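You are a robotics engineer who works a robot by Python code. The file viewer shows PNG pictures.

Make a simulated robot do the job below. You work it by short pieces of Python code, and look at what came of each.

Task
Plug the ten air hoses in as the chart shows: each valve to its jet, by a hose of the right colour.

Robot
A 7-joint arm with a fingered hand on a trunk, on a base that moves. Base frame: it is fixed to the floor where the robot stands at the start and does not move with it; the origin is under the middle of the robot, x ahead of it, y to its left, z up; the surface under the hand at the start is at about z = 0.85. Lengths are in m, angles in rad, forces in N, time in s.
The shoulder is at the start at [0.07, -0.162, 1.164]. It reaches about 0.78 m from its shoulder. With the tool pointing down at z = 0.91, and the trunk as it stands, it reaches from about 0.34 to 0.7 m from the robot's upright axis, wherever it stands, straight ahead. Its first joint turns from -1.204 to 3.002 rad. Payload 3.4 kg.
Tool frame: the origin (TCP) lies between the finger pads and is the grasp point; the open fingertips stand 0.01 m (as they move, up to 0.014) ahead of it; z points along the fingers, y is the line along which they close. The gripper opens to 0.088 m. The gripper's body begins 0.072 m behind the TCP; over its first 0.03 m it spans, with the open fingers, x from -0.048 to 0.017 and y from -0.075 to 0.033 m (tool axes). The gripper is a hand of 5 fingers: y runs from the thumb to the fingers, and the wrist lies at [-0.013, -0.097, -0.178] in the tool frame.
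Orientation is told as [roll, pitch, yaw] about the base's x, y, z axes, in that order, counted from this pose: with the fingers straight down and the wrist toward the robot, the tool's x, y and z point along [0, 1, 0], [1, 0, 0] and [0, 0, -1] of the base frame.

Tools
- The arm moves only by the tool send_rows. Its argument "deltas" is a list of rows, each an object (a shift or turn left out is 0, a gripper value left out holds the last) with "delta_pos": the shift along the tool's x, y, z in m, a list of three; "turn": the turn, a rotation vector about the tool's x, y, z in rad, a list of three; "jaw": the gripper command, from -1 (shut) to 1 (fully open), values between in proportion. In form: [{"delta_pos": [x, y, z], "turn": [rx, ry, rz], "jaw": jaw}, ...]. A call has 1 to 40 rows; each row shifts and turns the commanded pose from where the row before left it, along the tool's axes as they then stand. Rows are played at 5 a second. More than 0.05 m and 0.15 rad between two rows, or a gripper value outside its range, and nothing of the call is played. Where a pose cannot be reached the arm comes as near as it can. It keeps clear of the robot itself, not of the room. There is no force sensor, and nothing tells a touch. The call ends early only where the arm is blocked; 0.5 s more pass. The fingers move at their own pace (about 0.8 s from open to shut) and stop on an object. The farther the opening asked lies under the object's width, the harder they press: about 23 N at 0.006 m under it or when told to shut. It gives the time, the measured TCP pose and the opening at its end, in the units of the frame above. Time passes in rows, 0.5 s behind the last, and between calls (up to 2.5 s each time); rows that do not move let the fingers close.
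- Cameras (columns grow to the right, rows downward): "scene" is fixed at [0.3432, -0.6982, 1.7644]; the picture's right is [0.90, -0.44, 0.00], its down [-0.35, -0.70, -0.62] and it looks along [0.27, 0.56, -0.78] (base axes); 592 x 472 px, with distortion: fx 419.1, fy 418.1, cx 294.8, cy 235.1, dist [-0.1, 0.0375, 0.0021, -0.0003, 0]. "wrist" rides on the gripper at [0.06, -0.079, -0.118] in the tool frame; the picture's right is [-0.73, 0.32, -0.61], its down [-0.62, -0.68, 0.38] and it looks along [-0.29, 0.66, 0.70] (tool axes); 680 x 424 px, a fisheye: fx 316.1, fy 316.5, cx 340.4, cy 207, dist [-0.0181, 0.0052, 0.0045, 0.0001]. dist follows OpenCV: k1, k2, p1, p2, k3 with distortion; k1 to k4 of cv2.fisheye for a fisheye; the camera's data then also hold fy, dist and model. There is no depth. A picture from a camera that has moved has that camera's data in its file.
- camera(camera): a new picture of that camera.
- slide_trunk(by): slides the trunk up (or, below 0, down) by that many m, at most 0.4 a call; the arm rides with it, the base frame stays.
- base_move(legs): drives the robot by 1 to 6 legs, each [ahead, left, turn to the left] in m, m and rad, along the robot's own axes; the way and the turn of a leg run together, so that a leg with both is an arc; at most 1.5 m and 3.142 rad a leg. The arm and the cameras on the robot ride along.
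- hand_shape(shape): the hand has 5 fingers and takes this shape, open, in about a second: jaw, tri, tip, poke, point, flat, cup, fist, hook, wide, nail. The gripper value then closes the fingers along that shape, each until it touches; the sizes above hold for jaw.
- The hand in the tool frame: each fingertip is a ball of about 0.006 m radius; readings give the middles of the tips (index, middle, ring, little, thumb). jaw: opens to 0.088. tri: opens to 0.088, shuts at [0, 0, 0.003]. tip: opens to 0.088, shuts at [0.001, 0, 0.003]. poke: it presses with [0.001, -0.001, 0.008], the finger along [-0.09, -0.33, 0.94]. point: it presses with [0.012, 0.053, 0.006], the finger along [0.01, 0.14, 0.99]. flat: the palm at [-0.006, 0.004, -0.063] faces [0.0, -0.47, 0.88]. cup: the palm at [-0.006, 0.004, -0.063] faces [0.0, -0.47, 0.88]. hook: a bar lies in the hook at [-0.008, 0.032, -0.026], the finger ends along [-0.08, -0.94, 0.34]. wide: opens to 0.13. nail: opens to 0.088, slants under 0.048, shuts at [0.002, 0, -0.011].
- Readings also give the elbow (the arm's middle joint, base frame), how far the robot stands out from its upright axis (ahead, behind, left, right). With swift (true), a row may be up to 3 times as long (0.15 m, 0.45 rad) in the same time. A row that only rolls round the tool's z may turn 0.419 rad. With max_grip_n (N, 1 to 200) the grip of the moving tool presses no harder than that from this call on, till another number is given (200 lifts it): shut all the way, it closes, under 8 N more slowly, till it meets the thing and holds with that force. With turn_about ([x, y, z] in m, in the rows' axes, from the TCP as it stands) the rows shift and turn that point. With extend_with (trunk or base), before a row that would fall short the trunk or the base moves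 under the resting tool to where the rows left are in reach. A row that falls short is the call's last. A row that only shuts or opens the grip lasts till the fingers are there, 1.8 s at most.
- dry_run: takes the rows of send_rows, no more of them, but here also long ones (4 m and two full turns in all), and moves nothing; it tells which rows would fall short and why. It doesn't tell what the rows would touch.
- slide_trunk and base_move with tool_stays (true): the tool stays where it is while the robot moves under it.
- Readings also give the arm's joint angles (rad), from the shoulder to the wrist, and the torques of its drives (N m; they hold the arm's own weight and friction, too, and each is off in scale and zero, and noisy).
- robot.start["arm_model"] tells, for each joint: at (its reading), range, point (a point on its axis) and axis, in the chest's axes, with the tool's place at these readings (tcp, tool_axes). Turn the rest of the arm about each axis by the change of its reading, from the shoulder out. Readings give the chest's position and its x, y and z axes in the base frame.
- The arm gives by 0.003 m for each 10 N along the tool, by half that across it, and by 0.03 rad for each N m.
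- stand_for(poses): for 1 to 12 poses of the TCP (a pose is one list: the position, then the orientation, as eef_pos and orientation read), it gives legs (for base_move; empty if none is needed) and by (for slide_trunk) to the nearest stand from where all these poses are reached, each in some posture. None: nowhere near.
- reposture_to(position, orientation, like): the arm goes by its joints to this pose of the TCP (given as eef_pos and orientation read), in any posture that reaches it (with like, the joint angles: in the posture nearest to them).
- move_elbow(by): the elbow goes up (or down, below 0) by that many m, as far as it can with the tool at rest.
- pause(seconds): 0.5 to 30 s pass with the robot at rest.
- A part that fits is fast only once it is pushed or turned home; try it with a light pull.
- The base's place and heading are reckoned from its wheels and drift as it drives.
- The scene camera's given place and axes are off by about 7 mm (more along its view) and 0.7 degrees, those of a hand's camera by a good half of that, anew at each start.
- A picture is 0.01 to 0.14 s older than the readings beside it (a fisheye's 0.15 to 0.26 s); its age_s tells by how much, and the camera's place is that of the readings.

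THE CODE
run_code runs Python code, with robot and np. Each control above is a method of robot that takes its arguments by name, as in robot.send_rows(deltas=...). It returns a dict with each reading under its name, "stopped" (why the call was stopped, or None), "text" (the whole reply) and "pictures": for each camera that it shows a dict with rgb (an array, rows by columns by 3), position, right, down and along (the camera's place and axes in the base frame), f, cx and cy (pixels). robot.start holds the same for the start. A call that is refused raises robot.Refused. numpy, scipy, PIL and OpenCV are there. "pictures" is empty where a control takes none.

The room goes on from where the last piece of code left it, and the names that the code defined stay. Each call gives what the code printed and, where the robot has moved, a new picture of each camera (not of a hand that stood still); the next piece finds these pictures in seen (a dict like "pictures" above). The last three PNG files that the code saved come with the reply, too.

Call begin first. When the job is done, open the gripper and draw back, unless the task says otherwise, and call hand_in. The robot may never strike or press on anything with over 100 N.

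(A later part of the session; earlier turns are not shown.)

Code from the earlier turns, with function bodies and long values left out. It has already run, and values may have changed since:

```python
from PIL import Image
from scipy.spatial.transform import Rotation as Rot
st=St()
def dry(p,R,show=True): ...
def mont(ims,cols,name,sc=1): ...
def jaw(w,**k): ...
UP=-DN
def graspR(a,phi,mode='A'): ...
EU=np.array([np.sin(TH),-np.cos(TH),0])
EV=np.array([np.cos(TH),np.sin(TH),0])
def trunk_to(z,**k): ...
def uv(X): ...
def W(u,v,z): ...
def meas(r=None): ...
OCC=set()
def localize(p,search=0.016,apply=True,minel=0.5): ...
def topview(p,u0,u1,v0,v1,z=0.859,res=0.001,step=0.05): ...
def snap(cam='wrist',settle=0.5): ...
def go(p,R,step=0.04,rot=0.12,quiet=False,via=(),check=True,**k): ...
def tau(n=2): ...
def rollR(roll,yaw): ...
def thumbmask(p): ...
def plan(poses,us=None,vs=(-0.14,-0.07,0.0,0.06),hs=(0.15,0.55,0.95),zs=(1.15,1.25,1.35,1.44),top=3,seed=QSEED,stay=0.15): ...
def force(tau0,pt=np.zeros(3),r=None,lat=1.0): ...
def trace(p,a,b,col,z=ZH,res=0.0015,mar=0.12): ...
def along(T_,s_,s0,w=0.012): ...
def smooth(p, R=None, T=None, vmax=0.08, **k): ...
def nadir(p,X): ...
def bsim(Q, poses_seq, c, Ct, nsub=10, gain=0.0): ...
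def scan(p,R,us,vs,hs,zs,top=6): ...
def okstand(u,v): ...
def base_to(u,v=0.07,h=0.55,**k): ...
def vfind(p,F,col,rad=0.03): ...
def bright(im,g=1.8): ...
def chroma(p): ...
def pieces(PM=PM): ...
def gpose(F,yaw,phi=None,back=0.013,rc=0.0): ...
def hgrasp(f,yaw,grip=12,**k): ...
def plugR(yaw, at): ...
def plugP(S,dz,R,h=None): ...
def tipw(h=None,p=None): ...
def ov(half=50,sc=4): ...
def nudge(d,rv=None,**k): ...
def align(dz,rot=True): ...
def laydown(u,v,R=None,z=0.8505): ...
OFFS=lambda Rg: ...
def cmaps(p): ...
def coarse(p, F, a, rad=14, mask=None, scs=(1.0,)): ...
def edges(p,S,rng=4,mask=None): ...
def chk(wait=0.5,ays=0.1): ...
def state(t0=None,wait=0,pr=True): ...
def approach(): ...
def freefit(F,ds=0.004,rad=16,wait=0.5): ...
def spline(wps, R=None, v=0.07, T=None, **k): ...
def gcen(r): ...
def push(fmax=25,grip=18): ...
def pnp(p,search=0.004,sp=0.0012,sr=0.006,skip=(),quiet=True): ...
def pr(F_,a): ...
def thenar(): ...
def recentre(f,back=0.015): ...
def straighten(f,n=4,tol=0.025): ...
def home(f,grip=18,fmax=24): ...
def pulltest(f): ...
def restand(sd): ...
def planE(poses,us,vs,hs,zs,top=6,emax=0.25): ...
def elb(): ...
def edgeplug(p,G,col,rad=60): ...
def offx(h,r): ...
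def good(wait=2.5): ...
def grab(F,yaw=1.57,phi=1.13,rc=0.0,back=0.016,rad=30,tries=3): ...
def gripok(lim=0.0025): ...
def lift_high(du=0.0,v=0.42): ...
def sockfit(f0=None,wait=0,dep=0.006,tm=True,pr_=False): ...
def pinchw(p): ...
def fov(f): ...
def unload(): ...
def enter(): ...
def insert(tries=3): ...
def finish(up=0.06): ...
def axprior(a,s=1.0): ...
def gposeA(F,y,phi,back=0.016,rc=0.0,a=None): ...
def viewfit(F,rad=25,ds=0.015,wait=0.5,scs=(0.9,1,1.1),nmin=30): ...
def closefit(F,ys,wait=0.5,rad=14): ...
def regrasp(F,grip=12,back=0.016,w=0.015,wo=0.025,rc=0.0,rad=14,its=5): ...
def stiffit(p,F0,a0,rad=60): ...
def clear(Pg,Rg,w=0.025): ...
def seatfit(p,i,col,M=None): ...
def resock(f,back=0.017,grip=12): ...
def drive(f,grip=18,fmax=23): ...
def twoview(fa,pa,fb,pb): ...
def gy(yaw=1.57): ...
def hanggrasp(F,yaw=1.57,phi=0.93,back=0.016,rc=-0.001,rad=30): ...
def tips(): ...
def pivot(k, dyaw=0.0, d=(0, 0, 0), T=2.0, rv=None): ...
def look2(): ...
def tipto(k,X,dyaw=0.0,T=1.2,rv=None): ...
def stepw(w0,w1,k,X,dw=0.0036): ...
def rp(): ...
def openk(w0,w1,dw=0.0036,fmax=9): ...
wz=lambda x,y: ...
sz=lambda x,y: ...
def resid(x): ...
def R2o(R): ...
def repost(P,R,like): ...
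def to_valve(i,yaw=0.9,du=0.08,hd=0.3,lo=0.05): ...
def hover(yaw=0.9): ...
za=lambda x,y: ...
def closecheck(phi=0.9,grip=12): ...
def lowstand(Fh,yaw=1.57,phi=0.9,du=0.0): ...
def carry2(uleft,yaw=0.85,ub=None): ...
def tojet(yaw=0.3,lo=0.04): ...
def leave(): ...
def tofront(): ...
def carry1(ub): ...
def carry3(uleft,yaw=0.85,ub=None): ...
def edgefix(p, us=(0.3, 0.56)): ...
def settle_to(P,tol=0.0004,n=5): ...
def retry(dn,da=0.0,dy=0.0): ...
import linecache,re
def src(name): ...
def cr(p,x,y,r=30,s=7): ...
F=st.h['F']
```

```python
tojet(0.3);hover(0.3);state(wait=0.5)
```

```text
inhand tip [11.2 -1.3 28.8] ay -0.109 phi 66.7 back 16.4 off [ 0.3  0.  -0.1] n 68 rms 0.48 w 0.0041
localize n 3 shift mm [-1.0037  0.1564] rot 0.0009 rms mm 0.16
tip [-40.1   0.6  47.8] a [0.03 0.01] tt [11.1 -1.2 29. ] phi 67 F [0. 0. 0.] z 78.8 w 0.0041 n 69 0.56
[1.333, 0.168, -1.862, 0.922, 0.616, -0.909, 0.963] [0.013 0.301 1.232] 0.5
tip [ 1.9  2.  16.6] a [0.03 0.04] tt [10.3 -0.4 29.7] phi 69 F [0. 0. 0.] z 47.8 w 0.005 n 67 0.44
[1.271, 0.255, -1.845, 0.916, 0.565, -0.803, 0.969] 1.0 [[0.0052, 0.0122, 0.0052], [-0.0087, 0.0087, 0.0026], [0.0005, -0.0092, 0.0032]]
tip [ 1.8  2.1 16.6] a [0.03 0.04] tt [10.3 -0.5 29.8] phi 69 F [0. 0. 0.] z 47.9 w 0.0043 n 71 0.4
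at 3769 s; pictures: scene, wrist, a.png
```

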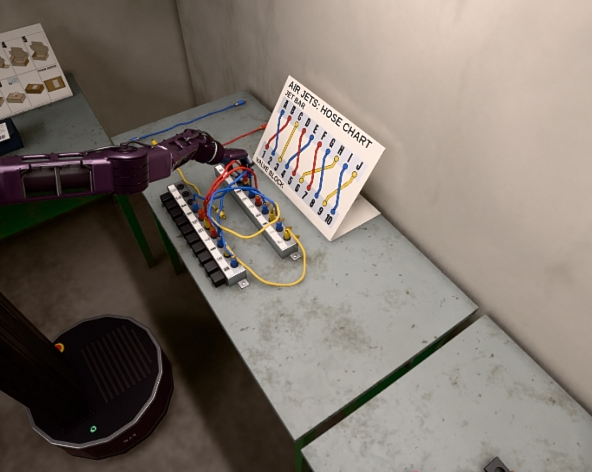

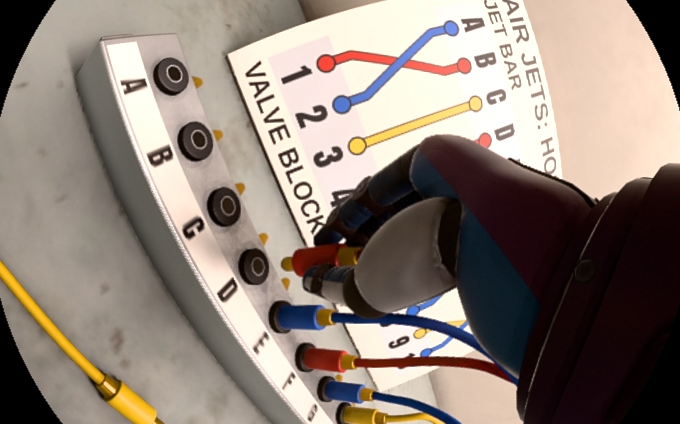

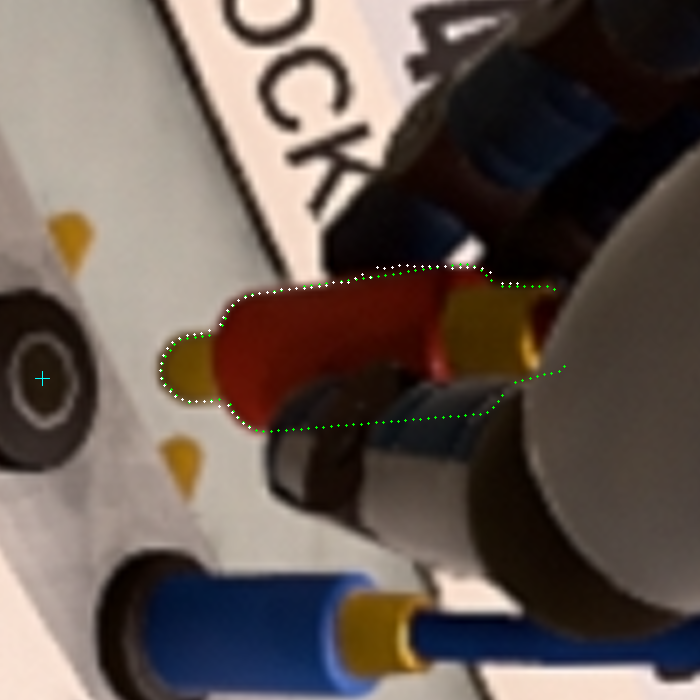

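```python
ok=insert();print(ok,st.r['grip_width'],np.array(st.r['fingertips'])[[0,1,4]].tolist())
```

```text
tip [-1.4  0.2  7. ] a [-0.01 -0.03] tt [10.3 -1.1 29.5] phi 69 F [0. 0. 0.] z 38.2 w 0.0042 n 70 0.57
tip [ 0.3 -1.7  3.2] a [-0.01 -0.02] tt [10.5 -1.4 29.2] phi 68 F [0. 0. 0.] z 34.2 w 0.0042 n 69 0.64
tip [0.2 0.6 2.4] a [-0.   -0.01] tt [10.3 -1.3 29.3] phi 68 F [0. 0. 0.] z 33.4 w 0.0042 n 68 0.59
tip [-0.4  0.4  3.2] a [-0.01 -0.02] tt [10.5 -1.4 29.1] phi 68 F [0. 0. 0.] z 34.1 w 0.0042 n 70 0.51
in dep/dz/F -0.3/-1.6/0.0 1.4/-0.4/0.4 3.8/2.2/1.4 4.9/3.5/4.9 5.0/3.8/5.4 tip [ 3.  4. -5.]
jam dep/F/zp/tilt/e 4.9/6/23.3/0.03/1.0 6.5/6/22.3/0.04/1.1 6.8/7/21.6/0.07/0.9 7.6/8/19.5/0.06/1.6 7.8/7/18.8/0.07/1.2 7.6/10/18.6/0.07/1.5 7.6/14/18.5/0.07/1.6 7.4/16/18.3/0.07/1.6 7.6/19/18.2/0.06/1.6 7.5/21/17.8/0.06/1.7 7.5/23/16.7/0.07/1.3 7.7/26/16.4/0.07/0.7
False 0.0031 [[0.0094, 0.0098, 0.0039], [-0.0108, 0.0096, 0.0042], [-0.0038, -0.0034, 0.0007]]
at 3786 s; pictures: scene, wrist, a.png
```

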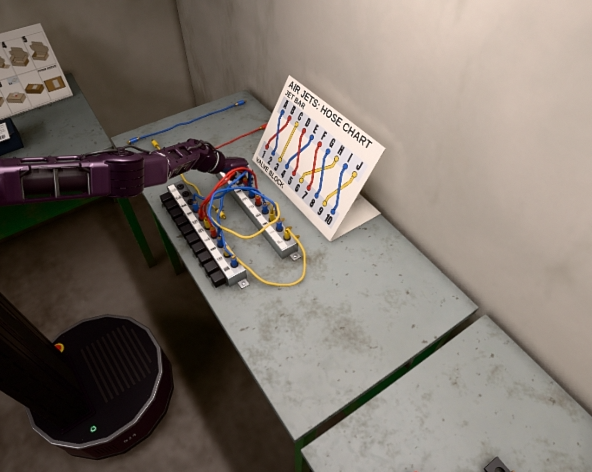

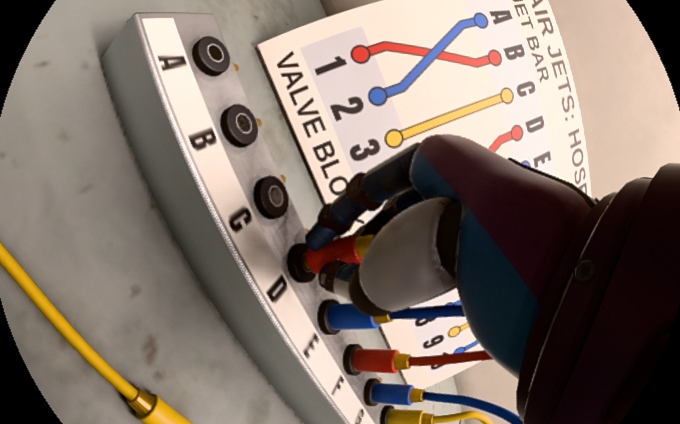

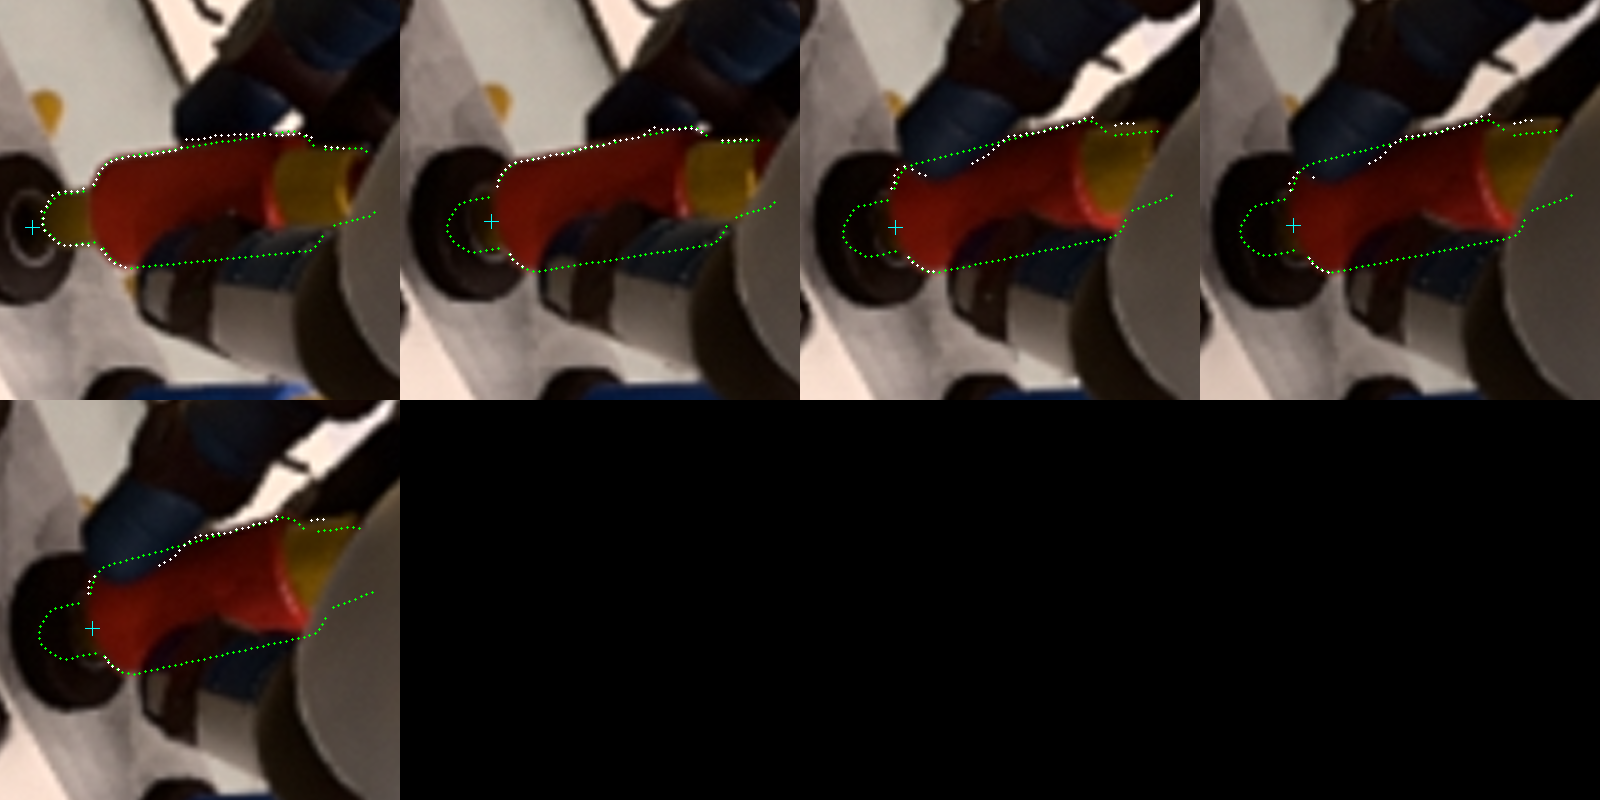

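```python
print(force(st.t0));f=resock(st.f);mont([fov(f)],1,'b.png')
```

```text
[-5.5554  7.0342  0.6581]
dep 7.7 axis [-0.039  0.002] n 60 0.3 tcp [ 5.5 -0.9 14.3]
dep 7.5 axis [-0.029 -0.012] n 39 0.5 tcp [-3.1 -1.8 23. ]
[[0.0047, 0.0085, 0.0028], [-0.0089, 0.0114, 0.003], [0.0007, -0.0097, 0.002]]
at 3791 s; pictures: scene, wrist, b.png
```

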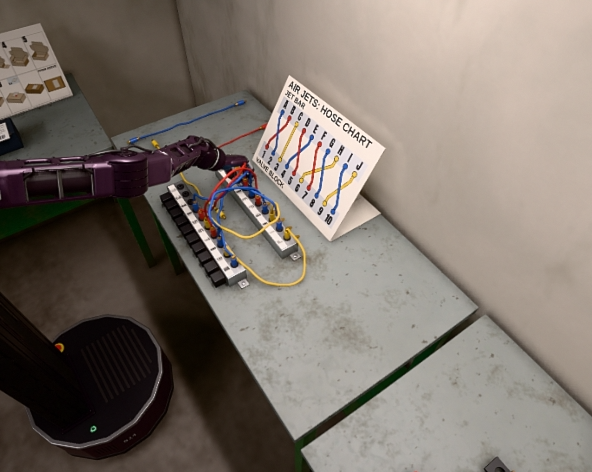

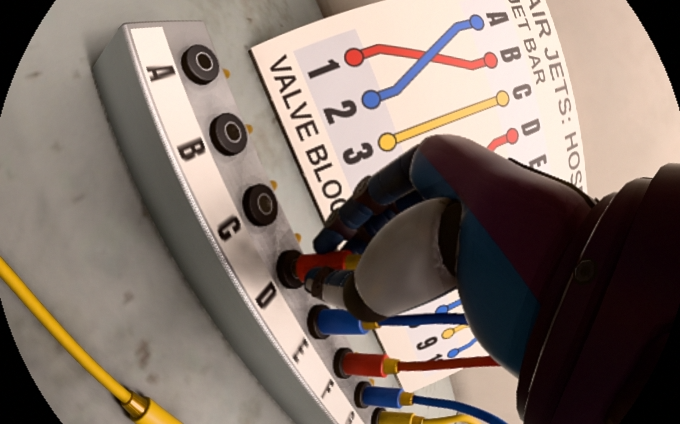

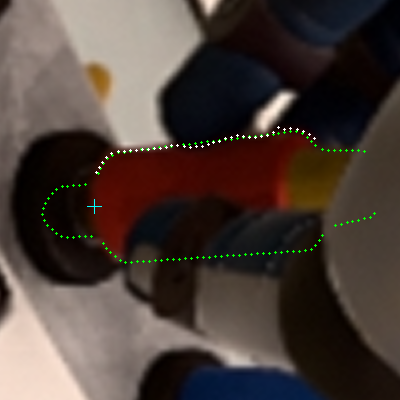

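```python
def shiftgrip(d,f,grip=12):
    jaw(0.021);nudge(d);f=sockfit(f,wait=0.6,pr_=True)
    st.t0=tau();jaw(0.0,max_grip_n=grip);st.offv=np.zeros(3);f=sockfit(f,pr_=True);print(np.array(st.r['fingertips'])[[0,1,4]].tolist(),uv(f['p']['fR'][:,0]));mont([fov(f)],1,'b.png');return f
src('pinchw')
f=shiftgrip(EU*0.0022+EV*0.0008,f)
```

```text
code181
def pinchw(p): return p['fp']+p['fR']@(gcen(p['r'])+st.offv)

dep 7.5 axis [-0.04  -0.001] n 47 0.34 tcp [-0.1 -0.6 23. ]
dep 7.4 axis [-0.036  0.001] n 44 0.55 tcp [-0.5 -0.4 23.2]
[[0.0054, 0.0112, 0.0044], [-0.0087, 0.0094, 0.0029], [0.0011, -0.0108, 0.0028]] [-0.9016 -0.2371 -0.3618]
at 3794 s; pictures: scene, wrist, b.png
```

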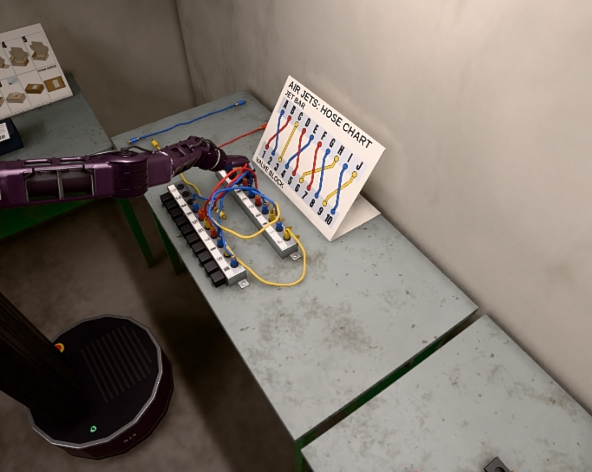

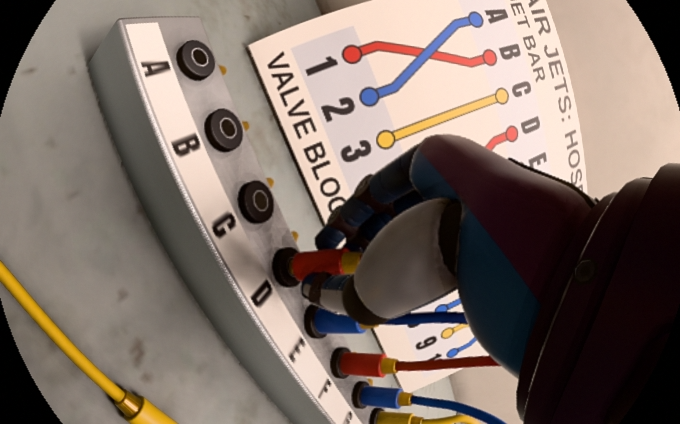

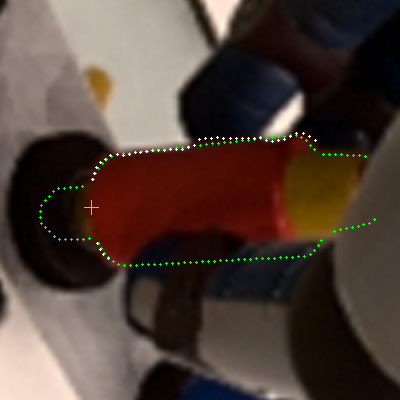

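```python
res,f,im=drive(f);st.f=f;unload();mont(im[-4:],4,'a.png');print(res,np.array(st.r['fingertips'])[[0,1,4]].tolist())
```

```text
home dep/F/zp/tilt/e 7.1/4/20.7/0.01/0.8 7.0/4/20.6/0.01/2.2 7.2/7/20.4/0.00/1.5 7.5/10/20.0/0.01/1.5 7.9/11/19.6/0.02/0.7 8.2/14/19.1/0.01/0.2 9.5/11/17.3/0.01/1.0 12.5/14/14.6/0.02/0.7 12.6/16/14.2/0.02/0.1
home [[0.0037, 0.0106, 0.0047], [-0.0098, 0.0092, 0.0036], [-0.0015, -0.0092, 0.0023]]
at 3801 s; pictures: scene, wrist, a.png
```

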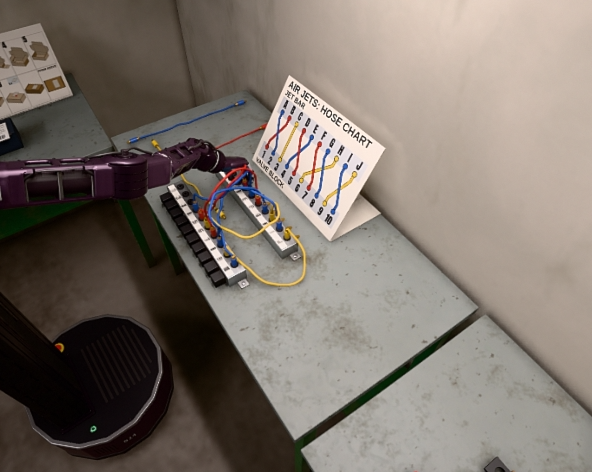

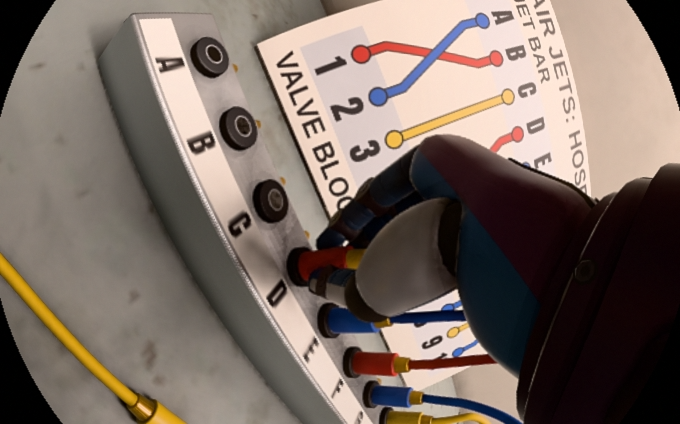

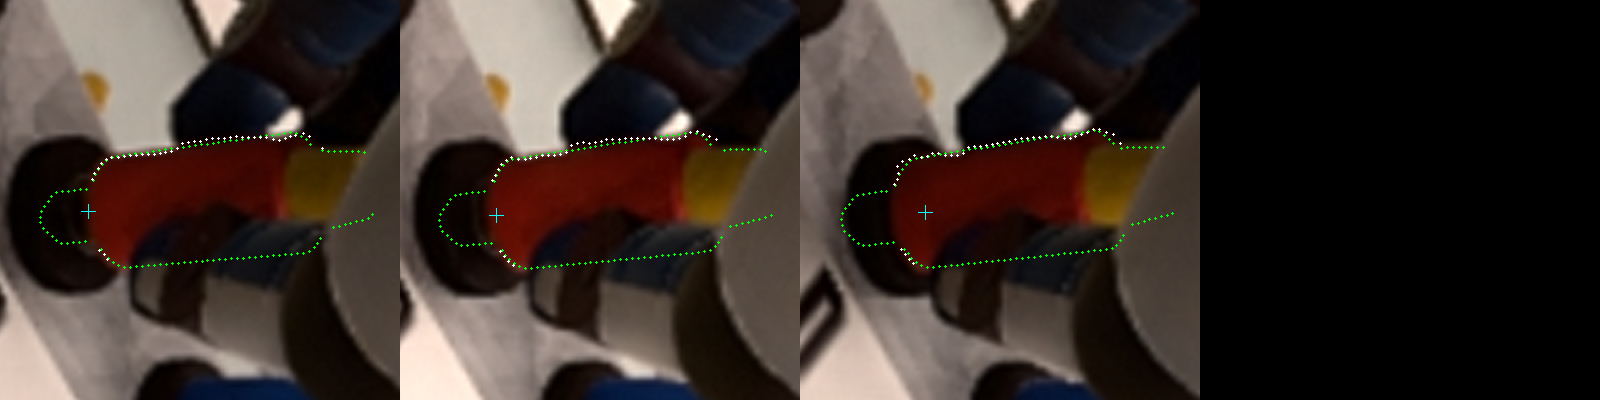

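```python
finish(0.022)
p=leave()
for i,c in ((13,'r'),(14,'b')):
    g=seatfit(p,i,c,thumbmask(p));print(i,round(g['gap'],1),np.round(uv(g['a'])[:2],3),g['n'],round(g['rms'],2))
print(OCC)
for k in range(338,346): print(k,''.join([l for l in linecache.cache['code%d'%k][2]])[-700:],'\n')
```

```text
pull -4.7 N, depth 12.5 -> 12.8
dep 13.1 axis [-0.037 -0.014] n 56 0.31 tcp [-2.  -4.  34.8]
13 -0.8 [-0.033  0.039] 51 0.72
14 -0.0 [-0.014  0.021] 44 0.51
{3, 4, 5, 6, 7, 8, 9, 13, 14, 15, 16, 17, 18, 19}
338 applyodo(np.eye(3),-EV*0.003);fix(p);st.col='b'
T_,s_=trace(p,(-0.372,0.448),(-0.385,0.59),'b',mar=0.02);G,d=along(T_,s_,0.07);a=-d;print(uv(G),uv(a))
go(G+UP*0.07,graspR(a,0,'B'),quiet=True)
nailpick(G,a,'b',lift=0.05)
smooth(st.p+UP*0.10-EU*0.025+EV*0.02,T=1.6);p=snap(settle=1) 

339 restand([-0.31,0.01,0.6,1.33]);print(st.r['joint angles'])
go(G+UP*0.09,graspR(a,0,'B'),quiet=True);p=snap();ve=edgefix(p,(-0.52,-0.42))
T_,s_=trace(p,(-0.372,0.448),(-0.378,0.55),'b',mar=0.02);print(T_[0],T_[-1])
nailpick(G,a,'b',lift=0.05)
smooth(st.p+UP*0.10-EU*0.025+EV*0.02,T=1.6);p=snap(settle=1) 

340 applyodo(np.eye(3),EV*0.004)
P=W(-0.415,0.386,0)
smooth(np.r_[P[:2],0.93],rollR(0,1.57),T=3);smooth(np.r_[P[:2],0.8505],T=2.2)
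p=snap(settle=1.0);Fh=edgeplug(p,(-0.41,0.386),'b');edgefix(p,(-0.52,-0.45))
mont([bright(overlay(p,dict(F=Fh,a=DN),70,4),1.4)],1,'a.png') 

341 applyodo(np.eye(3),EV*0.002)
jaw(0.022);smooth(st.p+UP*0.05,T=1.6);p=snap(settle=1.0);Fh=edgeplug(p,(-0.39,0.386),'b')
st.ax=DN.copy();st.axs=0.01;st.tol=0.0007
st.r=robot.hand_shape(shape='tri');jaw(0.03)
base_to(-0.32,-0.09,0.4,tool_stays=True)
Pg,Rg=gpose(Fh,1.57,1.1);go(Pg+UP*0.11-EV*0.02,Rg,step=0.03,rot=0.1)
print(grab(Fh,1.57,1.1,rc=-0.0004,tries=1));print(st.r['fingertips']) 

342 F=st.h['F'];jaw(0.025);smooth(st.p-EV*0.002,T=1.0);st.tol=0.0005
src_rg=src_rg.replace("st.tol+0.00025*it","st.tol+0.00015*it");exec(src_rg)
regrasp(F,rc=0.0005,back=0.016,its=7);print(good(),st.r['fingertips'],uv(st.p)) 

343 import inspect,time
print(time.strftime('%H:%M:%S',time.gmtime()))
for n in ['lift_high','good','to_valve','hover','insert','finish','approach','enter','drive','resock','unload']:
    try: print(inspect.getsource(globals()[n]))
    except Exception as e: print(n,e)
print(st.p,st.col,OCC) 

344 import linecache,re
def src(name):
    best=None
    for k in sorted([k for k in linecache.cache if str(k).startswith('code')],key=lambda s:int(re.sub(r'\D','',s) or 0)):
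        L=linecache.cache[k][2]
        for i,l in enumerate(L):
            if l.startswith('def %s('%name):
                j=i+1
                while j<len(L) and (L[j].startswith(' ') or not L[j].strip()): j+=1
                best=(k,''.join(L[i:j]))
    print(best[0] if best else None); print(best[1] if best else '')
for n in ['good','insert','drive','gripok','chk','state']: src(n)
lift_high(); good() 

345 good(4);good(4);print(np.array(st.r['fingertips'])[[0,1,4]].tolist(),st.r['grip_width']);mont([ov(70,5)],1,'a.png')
at 3812 s; pictures: scene, wrist, b.png
```

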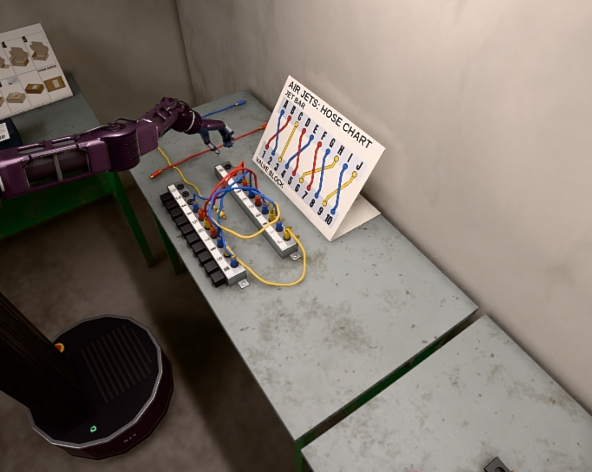

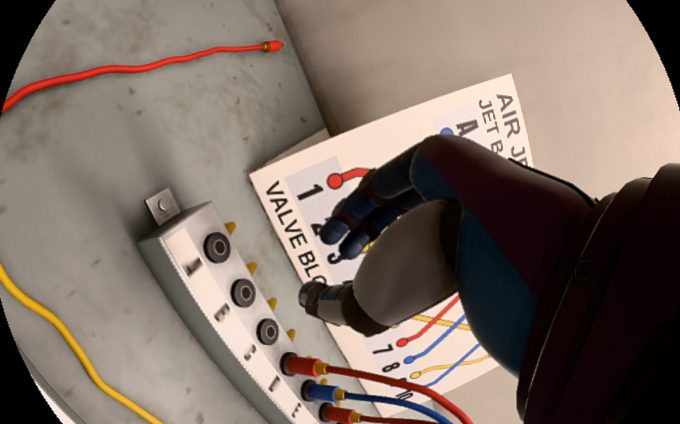

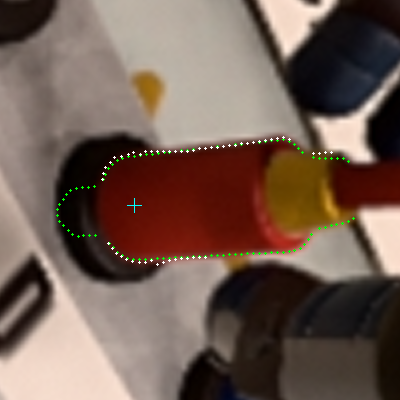

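```python
for n in ['laydown','nailpick','trace','along','graspR','rollR','restand','hosefit']: src(n)
smooth(st.p+UP*0.08-EU*0.06-EV*0.03,T=2)
st.r=robot.hand_shape(shape='nail');jaw(0.018)
trunk_to(1.38);base_to(-0.28,-0.08,0.45);print(uv(st.p))
go(W(-0.33,0.55,1.08),rollR(0,1.4),step=0.03,rot=0.1)
p=snap();localize(p,search=0.015,minel=0.35)
ps=snap('scene',0)
mont([topview(p,-0.62,-0.1,0.33,0.98,res=0.0008),topview(ps,-0.62,-0.1,0.33,0.98,res=0.0008)],2,'a.png')
```

```text
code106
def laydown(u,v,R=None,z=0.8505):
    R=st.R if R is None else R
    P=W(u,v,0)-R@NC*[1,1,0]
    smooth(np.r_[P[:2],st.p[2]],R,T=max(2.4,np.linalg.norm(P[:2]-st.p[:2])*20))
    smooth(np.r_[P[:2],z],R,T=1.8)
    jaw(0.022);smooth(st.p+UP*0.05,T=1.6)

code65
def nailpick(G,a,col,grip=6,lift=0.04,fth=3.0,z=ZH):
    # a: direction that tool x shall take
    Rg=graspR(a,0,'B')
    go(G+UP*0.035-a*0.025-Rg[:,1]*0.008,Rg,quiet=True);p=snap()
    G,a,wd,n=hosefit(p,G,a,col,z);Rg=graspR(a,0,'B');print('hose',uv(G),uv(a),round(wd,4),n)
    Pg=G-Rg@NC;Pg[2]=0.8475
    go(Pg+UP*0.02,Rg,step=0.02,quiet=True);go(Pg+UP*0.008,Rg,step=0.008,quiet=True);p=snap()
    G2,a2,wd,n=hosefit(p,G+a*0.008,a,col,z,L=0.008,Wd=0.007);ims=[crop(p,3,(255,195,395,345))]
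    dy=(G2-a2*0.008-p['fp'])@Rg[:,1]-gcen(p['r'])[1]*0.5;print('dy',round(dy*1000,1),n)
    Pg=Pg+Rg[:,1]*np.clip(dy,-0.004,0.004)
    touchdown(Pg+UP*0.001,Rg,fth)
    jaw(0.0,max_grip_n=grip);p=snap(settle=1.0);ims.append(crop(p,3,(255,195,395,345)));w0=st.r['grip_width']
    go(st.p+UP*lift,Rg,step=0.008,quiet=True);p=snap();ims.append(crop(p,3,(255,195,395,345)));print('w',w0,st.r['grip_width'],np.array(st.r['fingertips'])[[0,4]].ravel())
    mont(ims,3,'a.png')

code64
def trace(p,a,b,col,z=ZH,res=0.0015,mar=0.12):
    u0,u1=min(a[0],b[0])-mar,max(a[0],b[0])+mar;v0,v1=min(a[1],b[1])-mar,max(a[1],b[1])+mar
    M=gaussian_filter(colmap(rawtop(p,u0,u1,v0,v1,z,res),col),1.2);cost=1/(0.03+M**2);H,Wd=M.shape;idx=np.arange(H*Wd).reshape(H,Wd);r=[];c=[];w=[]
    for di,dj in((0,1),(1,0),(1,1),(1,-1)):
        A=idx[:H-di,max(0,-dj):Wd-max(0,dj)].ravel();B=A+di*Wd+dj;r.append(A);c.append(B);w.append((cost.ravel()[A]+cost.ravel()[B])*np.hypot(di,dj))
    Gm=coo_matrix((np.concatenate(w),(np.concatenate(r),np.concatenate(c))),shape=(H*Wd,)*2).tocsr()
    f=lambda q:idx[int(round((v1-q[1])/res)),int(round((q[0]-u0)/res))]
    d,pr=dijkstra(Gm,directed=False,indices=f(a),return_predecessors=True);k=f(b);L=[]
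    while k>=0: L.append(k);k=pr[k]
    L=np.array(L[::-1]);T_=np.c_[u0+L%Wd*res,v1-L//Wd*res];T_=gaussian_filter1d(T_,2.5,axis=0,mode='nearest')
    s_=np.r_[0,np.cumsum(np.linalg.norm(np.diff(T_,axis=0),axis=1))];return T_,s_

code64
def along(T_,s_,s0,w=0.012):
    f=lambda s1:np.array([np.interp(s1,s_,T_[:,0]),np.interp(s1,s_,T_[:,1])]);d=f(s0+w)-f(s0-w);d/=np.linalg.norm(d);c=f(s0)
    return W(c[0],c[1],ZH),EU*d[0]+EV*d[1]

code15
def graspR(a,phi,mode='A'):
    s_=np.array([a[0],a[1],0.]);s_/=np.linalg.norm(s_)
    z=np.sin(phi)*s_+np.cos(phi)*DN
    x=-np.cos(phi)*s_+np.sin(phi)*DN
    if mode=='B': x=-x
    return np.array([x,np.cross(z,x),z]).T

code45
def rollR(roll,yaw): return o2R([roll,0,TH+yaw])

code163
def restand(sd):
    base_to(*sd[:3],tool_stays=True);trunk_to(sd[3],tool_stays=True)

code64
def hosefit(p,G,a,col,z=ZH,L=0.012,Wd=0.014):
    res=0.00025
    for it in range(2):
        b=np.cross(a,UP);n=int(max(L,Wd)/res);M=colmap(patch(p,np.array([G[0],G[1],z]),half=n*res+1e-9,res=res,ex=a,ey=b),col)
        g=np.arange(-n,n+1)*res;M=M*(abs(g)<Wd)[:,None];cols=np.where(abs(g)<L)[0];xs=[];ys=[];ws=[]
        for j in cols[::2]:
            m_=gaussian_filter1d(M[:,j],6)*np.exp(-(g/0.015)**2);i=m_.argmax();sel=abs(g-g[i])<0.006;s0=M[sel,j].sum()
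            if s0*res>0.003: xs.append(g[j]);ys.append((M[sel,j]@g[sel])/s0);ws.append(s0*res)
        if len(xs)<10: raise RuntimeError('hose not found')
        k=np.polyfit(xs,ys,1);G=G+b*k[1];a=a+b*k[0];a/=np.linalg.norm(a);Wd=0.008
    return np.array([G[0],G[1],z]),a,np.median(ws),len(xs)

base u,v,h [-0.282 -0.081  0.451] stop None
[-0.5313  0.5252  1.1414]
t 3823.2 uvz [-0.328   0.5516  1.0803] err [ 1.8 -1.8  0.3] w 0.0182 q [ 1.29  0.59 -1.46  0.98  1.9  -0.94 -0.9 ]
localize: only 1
at 3824 s; pictures: scene, wrist, a.png
```

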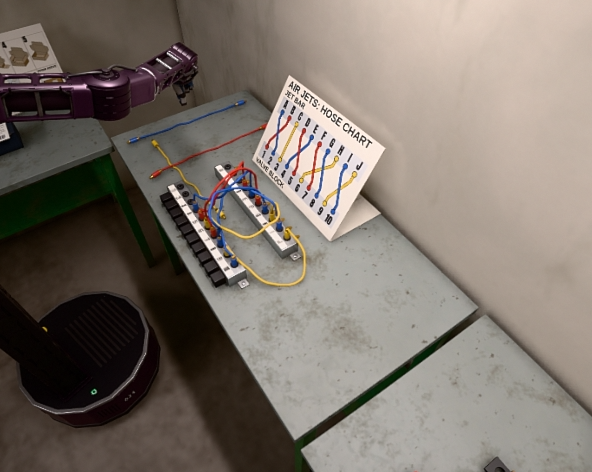

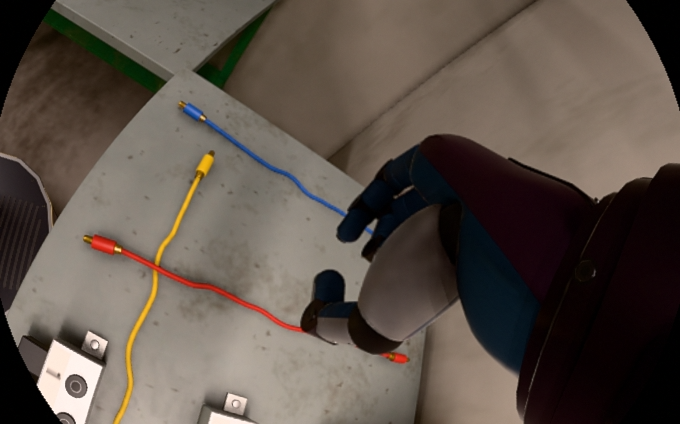

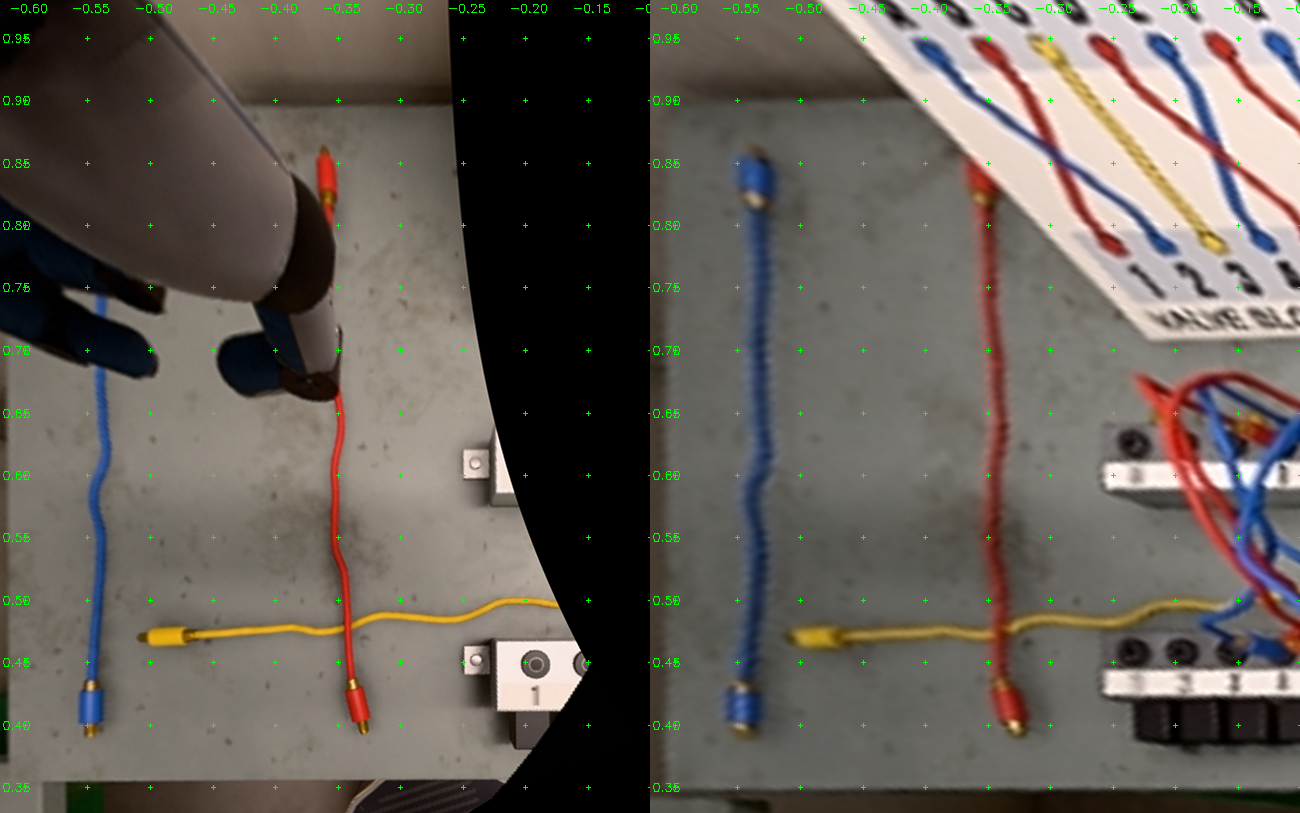

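```python
src('plan');src('dry')
st.col='y'
T_,s_=trace(p,(-0.467,0.472),(-0.37,0.476),'y',mar=0.02);G,d=along(T_,s_,0.068);a=-d;print(uv(G),uv(a))
R0=graspR(a,0,'B')
poses=[(G+UP*0.09,R0),(G,R0),(W(-0.52,0.49,1.0),rollR(0,0.3)),(W(-0.53,0.50,1.25),rollR(0,0.8)),(W(-0.45,0.66,1.22),rollR(0,1.3)),(W(-0.43,0.386,0.85),rollR(0,1.57))]
sd,qs=plan(poses,us=(-0.32,-0.26),vs=(-0.06,0.0,0.06),hs=(0.2,0.45,0.7,0.95),zs=(1.33,1.44),top=5)
```

```text
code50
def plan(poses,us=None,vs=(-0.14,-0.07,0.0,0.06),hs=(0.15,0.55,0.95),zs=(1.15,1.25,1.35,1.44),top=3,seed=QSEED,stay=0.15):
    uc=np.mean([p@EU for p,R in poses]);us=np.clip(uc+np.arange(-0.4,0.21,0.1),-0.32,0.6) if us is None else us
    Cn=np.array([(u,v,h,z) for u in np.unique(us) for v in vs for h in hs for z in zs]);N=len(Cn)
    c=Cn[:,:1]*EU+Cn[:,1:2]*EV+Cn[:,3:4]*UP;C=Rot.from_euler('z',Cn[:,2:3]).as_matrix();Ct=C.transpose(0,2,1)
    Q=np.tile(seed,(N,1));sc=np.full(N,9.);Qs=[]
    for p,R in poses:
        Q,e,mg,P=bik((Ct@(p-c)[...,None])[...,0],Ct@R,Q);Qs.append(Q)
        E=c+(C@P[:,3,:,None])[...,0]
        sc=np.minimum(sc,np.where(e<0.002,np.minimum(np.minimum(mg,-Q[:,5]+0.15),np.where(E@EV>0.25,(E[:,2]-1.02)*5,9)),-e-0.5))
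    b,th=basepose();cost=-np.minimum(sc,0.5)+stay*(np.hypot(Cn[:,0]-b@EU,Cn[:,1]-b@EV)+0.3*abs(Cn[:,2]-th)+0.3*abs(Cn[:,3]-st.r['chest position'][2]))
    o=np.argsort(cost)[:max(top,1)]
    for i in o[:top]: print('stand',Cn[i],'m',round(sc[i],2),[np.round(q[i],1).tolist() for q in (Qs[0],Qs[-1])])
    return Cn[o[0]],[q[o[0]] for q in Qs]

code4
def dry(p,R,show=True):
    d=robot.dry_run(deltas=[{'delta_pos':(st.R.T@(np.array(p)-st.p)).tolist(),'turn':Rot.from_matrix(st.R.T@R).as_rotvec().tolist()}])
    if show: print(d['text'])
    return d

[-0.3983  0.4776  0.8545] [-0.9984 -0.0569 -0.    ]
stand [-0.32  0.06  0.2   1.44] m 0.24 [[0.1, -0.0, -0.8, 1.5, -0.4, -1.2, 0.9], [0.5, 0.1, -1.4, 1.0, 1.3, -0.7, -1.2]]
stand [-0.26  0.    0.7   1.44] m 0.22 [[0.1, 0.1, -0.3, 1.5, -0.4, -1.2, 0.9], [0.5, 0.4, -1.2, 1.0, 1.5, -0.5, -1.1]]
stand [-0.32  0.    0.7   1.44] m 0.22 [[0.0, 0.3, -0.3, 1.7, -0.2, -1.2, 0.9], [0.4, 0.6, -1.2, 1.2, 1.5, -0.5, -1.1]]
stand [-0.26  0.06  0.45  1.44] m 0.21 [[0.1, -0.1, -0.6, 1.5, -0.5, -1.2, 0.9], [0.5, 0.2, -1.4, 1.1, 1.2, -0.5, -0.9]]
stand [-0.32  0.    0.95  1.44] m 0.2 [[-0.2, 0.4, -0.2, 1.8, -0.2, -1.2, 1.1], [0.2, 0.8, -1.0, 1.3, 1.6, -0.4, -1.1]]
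at 3824 s; pictures: none, as the robot has not moved
```

```python
restand([-0.315,0.01,0.68,1.42]);print(st.r['joint angles'],elb())
go(G+UP*0.10,R0,step=0.03,rot=0.1);p=snap();print(elb())
Image.fromarray(topview(p,-0.6,-0.25,0.33,0.65,res=0.0005)).save('a.png')
```

```text
base u,v,h [-0.313  0.007  0.689] stop None
[1.168, 1.215, -1.602, 1.695, 1.723, -0.592, -0.569] [-0.037  0.401  1.363]
t 3831.6 p [0.4314 0.4756 0.9557] o [0.006, -0.004, -0.043] w 0.0182 err [13.5616 14.8757  1.2   ] [ 0.006  -0.004  -0.0001] stop None
STOPPED/SHORT time_s: 3831.6
eef_pos: [0.4741, 0.4438, 0.9557]
orientation: [0.006, -0.004, -0.043]
grip_width: 0.0182
shape: nail
fingertips: [[0.0022, 0.0154, -0.0093], [-0.007, -0.0028, -0.0393], [-0.0211, -0.0058, -0.0455], [-0.0315, -0.0077, -0.0516], [0.0014, -0.0157, -0.0109]]
joint angles: [0.939, 0.635, -1.731, 1.674, 0.339, -1.412, 2.098]
joint torques: [11.36, 2.36, 3.12, 1.35, -0.26, -0.26, -0.03]
e
Traceback (most recent call last):
  File "code380", line 2, in <module>
    go(G+UP*0.10,R0,step=0.03,rot=0.1);p=snap();print(elb())
    ~~^^^^^^^^^^^^^^^^^^^^^^^^^^^^^^^^
  File "code28", line 17, in go
    rep();print('STOPPED/SHORT',st.r['text'][:400]);sync(); raise RuntimeError('stopped')
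                                                            ^^^^^^^^^^^^^^^^^^^^^^^^^^^^^
RuntimeError: stopped
at 3832 s; pictures: scene, wrist
```

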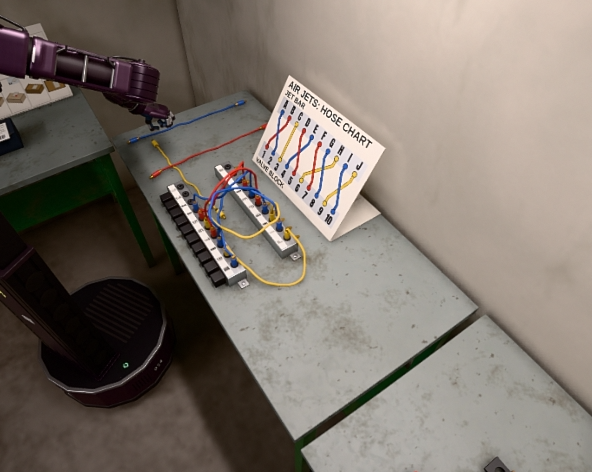

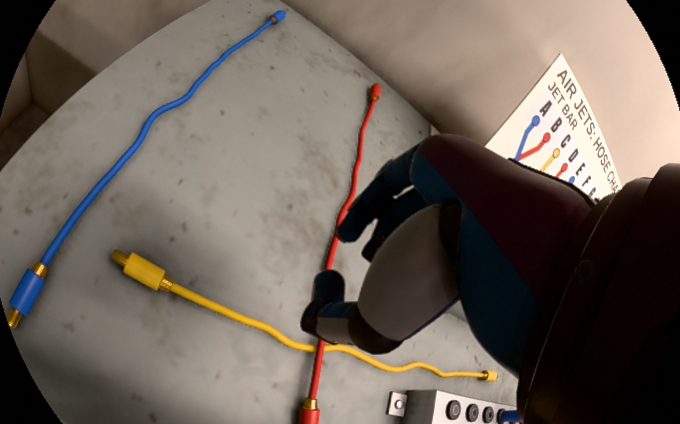

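```python
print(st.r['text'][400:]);src('repost');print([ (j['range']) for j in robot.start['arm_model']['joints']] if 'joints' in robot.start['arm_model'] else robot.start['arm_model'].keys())
d=dry(G+UP*0.10,R0);d=dry(G,R0)
```

```text
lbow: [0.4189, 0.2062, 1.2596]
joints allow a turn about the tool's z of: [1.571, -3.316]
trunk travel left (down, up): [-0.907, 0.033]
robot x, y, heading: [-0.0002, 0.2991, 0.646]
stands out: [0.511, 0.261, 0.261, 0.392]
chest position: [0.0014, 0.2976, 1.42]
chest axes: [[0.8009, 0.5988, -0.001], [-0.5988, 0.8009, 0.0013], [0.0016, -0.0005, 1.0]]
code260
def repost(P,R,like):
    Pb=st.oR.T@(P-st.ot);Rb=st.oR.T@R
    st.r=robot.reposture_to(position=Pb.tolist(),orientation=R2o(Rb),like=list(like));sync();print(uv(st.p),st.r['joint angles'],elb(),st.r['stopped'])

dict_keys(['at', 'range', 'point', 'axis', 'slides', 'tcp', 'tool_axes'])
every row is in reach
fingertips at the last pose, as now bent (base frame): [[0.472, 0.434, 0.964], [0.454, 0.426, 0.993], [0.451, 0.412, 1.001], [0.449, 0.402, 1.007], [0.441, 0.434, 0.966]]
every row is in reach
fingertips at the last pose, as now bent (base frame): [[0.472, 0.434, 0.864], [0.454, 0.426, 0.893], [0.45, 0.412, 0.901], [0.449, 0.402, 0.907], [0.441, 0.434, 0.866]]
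at 3832 s; pictures: scene, wrist
```

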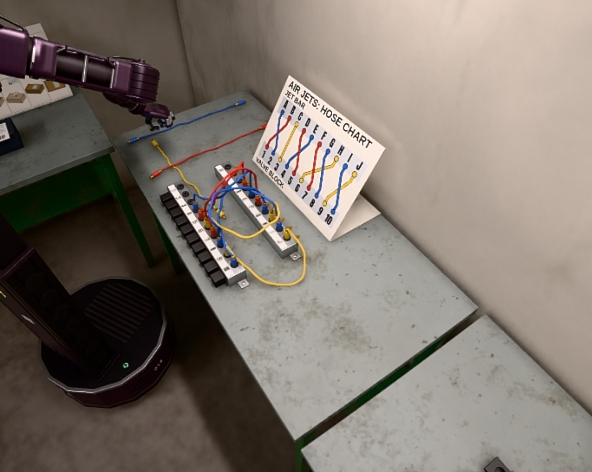

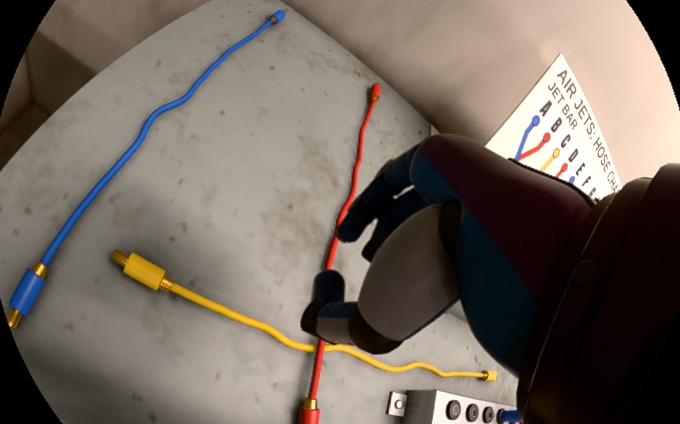

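```python
go(G+UP*0.10,R0,step=0.03,rot=0.1);p=snap();print(elb());localize(p,search=0.015,minel=0.3)
Image.fromarray(topview(p,-0.6,-0.15,0.33,0.65,res=0.0005)).save('a.png')
```

```text
t 3832.3 uvz [-0.4029  0.4758  0.9557] err [-2.4  4.3  1.2] w 0.0182 q [ 1.03  0.63 -1.9   1.74  0.38 -1.42  2.23]
[-0.189  0.426  1.274]
localize: only 1
at 3833 s; pictures: scene, wrist, a.png
```

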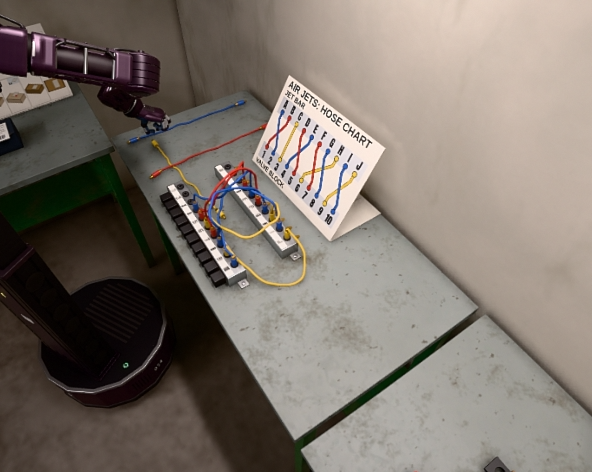

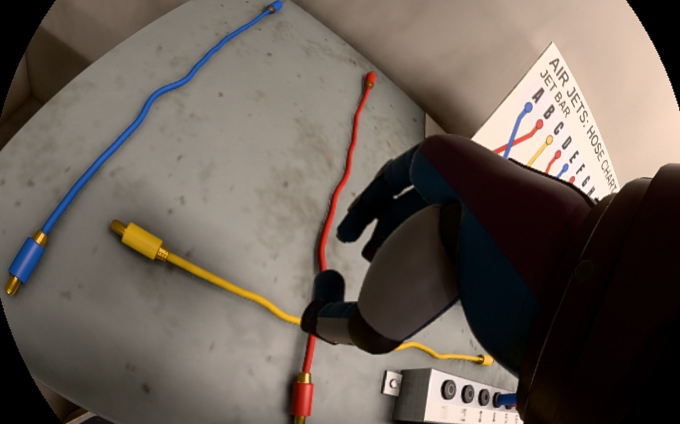

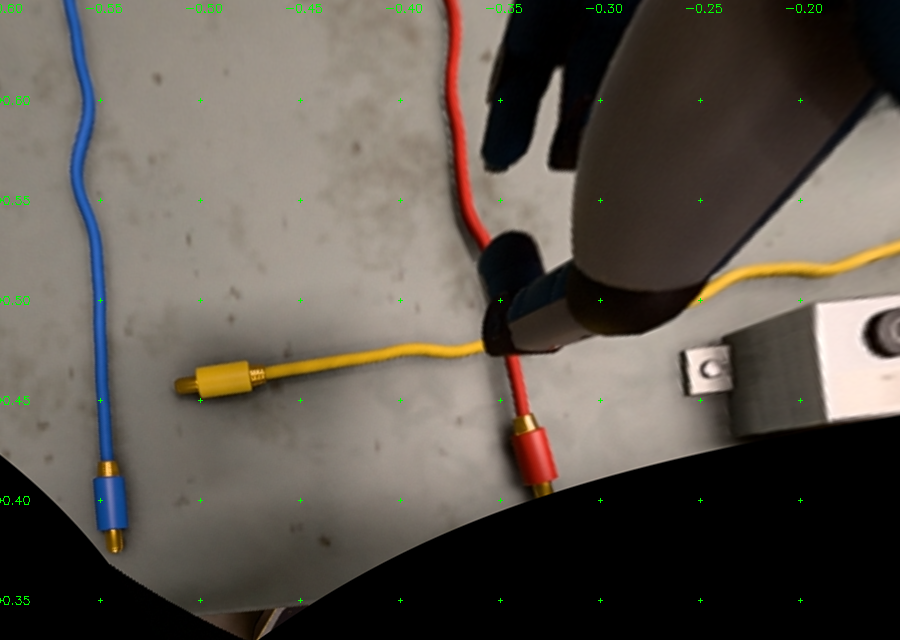

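```python
p=snap(settle=1.5);print(st.r['joint angles'],np.round((meas()[0]-st.p)*1000,1),np.round(Rot.from_matrix(meas()[1]@R0.T).as_rotvec(),3));print(robot.start['arm_model']['range'])
Image.fromarray(topview(p,-0.6,-0.15,0.33,0.65,res=0.0005)).save('a.png')
```

```text
[1.033, 0.634, -1.902, 1.744, 0.384, -1.419, 2.229] [-2.2  4.5  1. ] [-0.005 -0.     0.001]
[[-1.15192, 2.96706], [-0.40143, 2.56563], [-2.56563, 2.56563], [0.03491, 2.51327], [-2.86234, 2.86234], [-1.41372, 1.41372], [-3.00197, 3.00197]]
at 3834 s; pictures: scene, wrist, a.png
```

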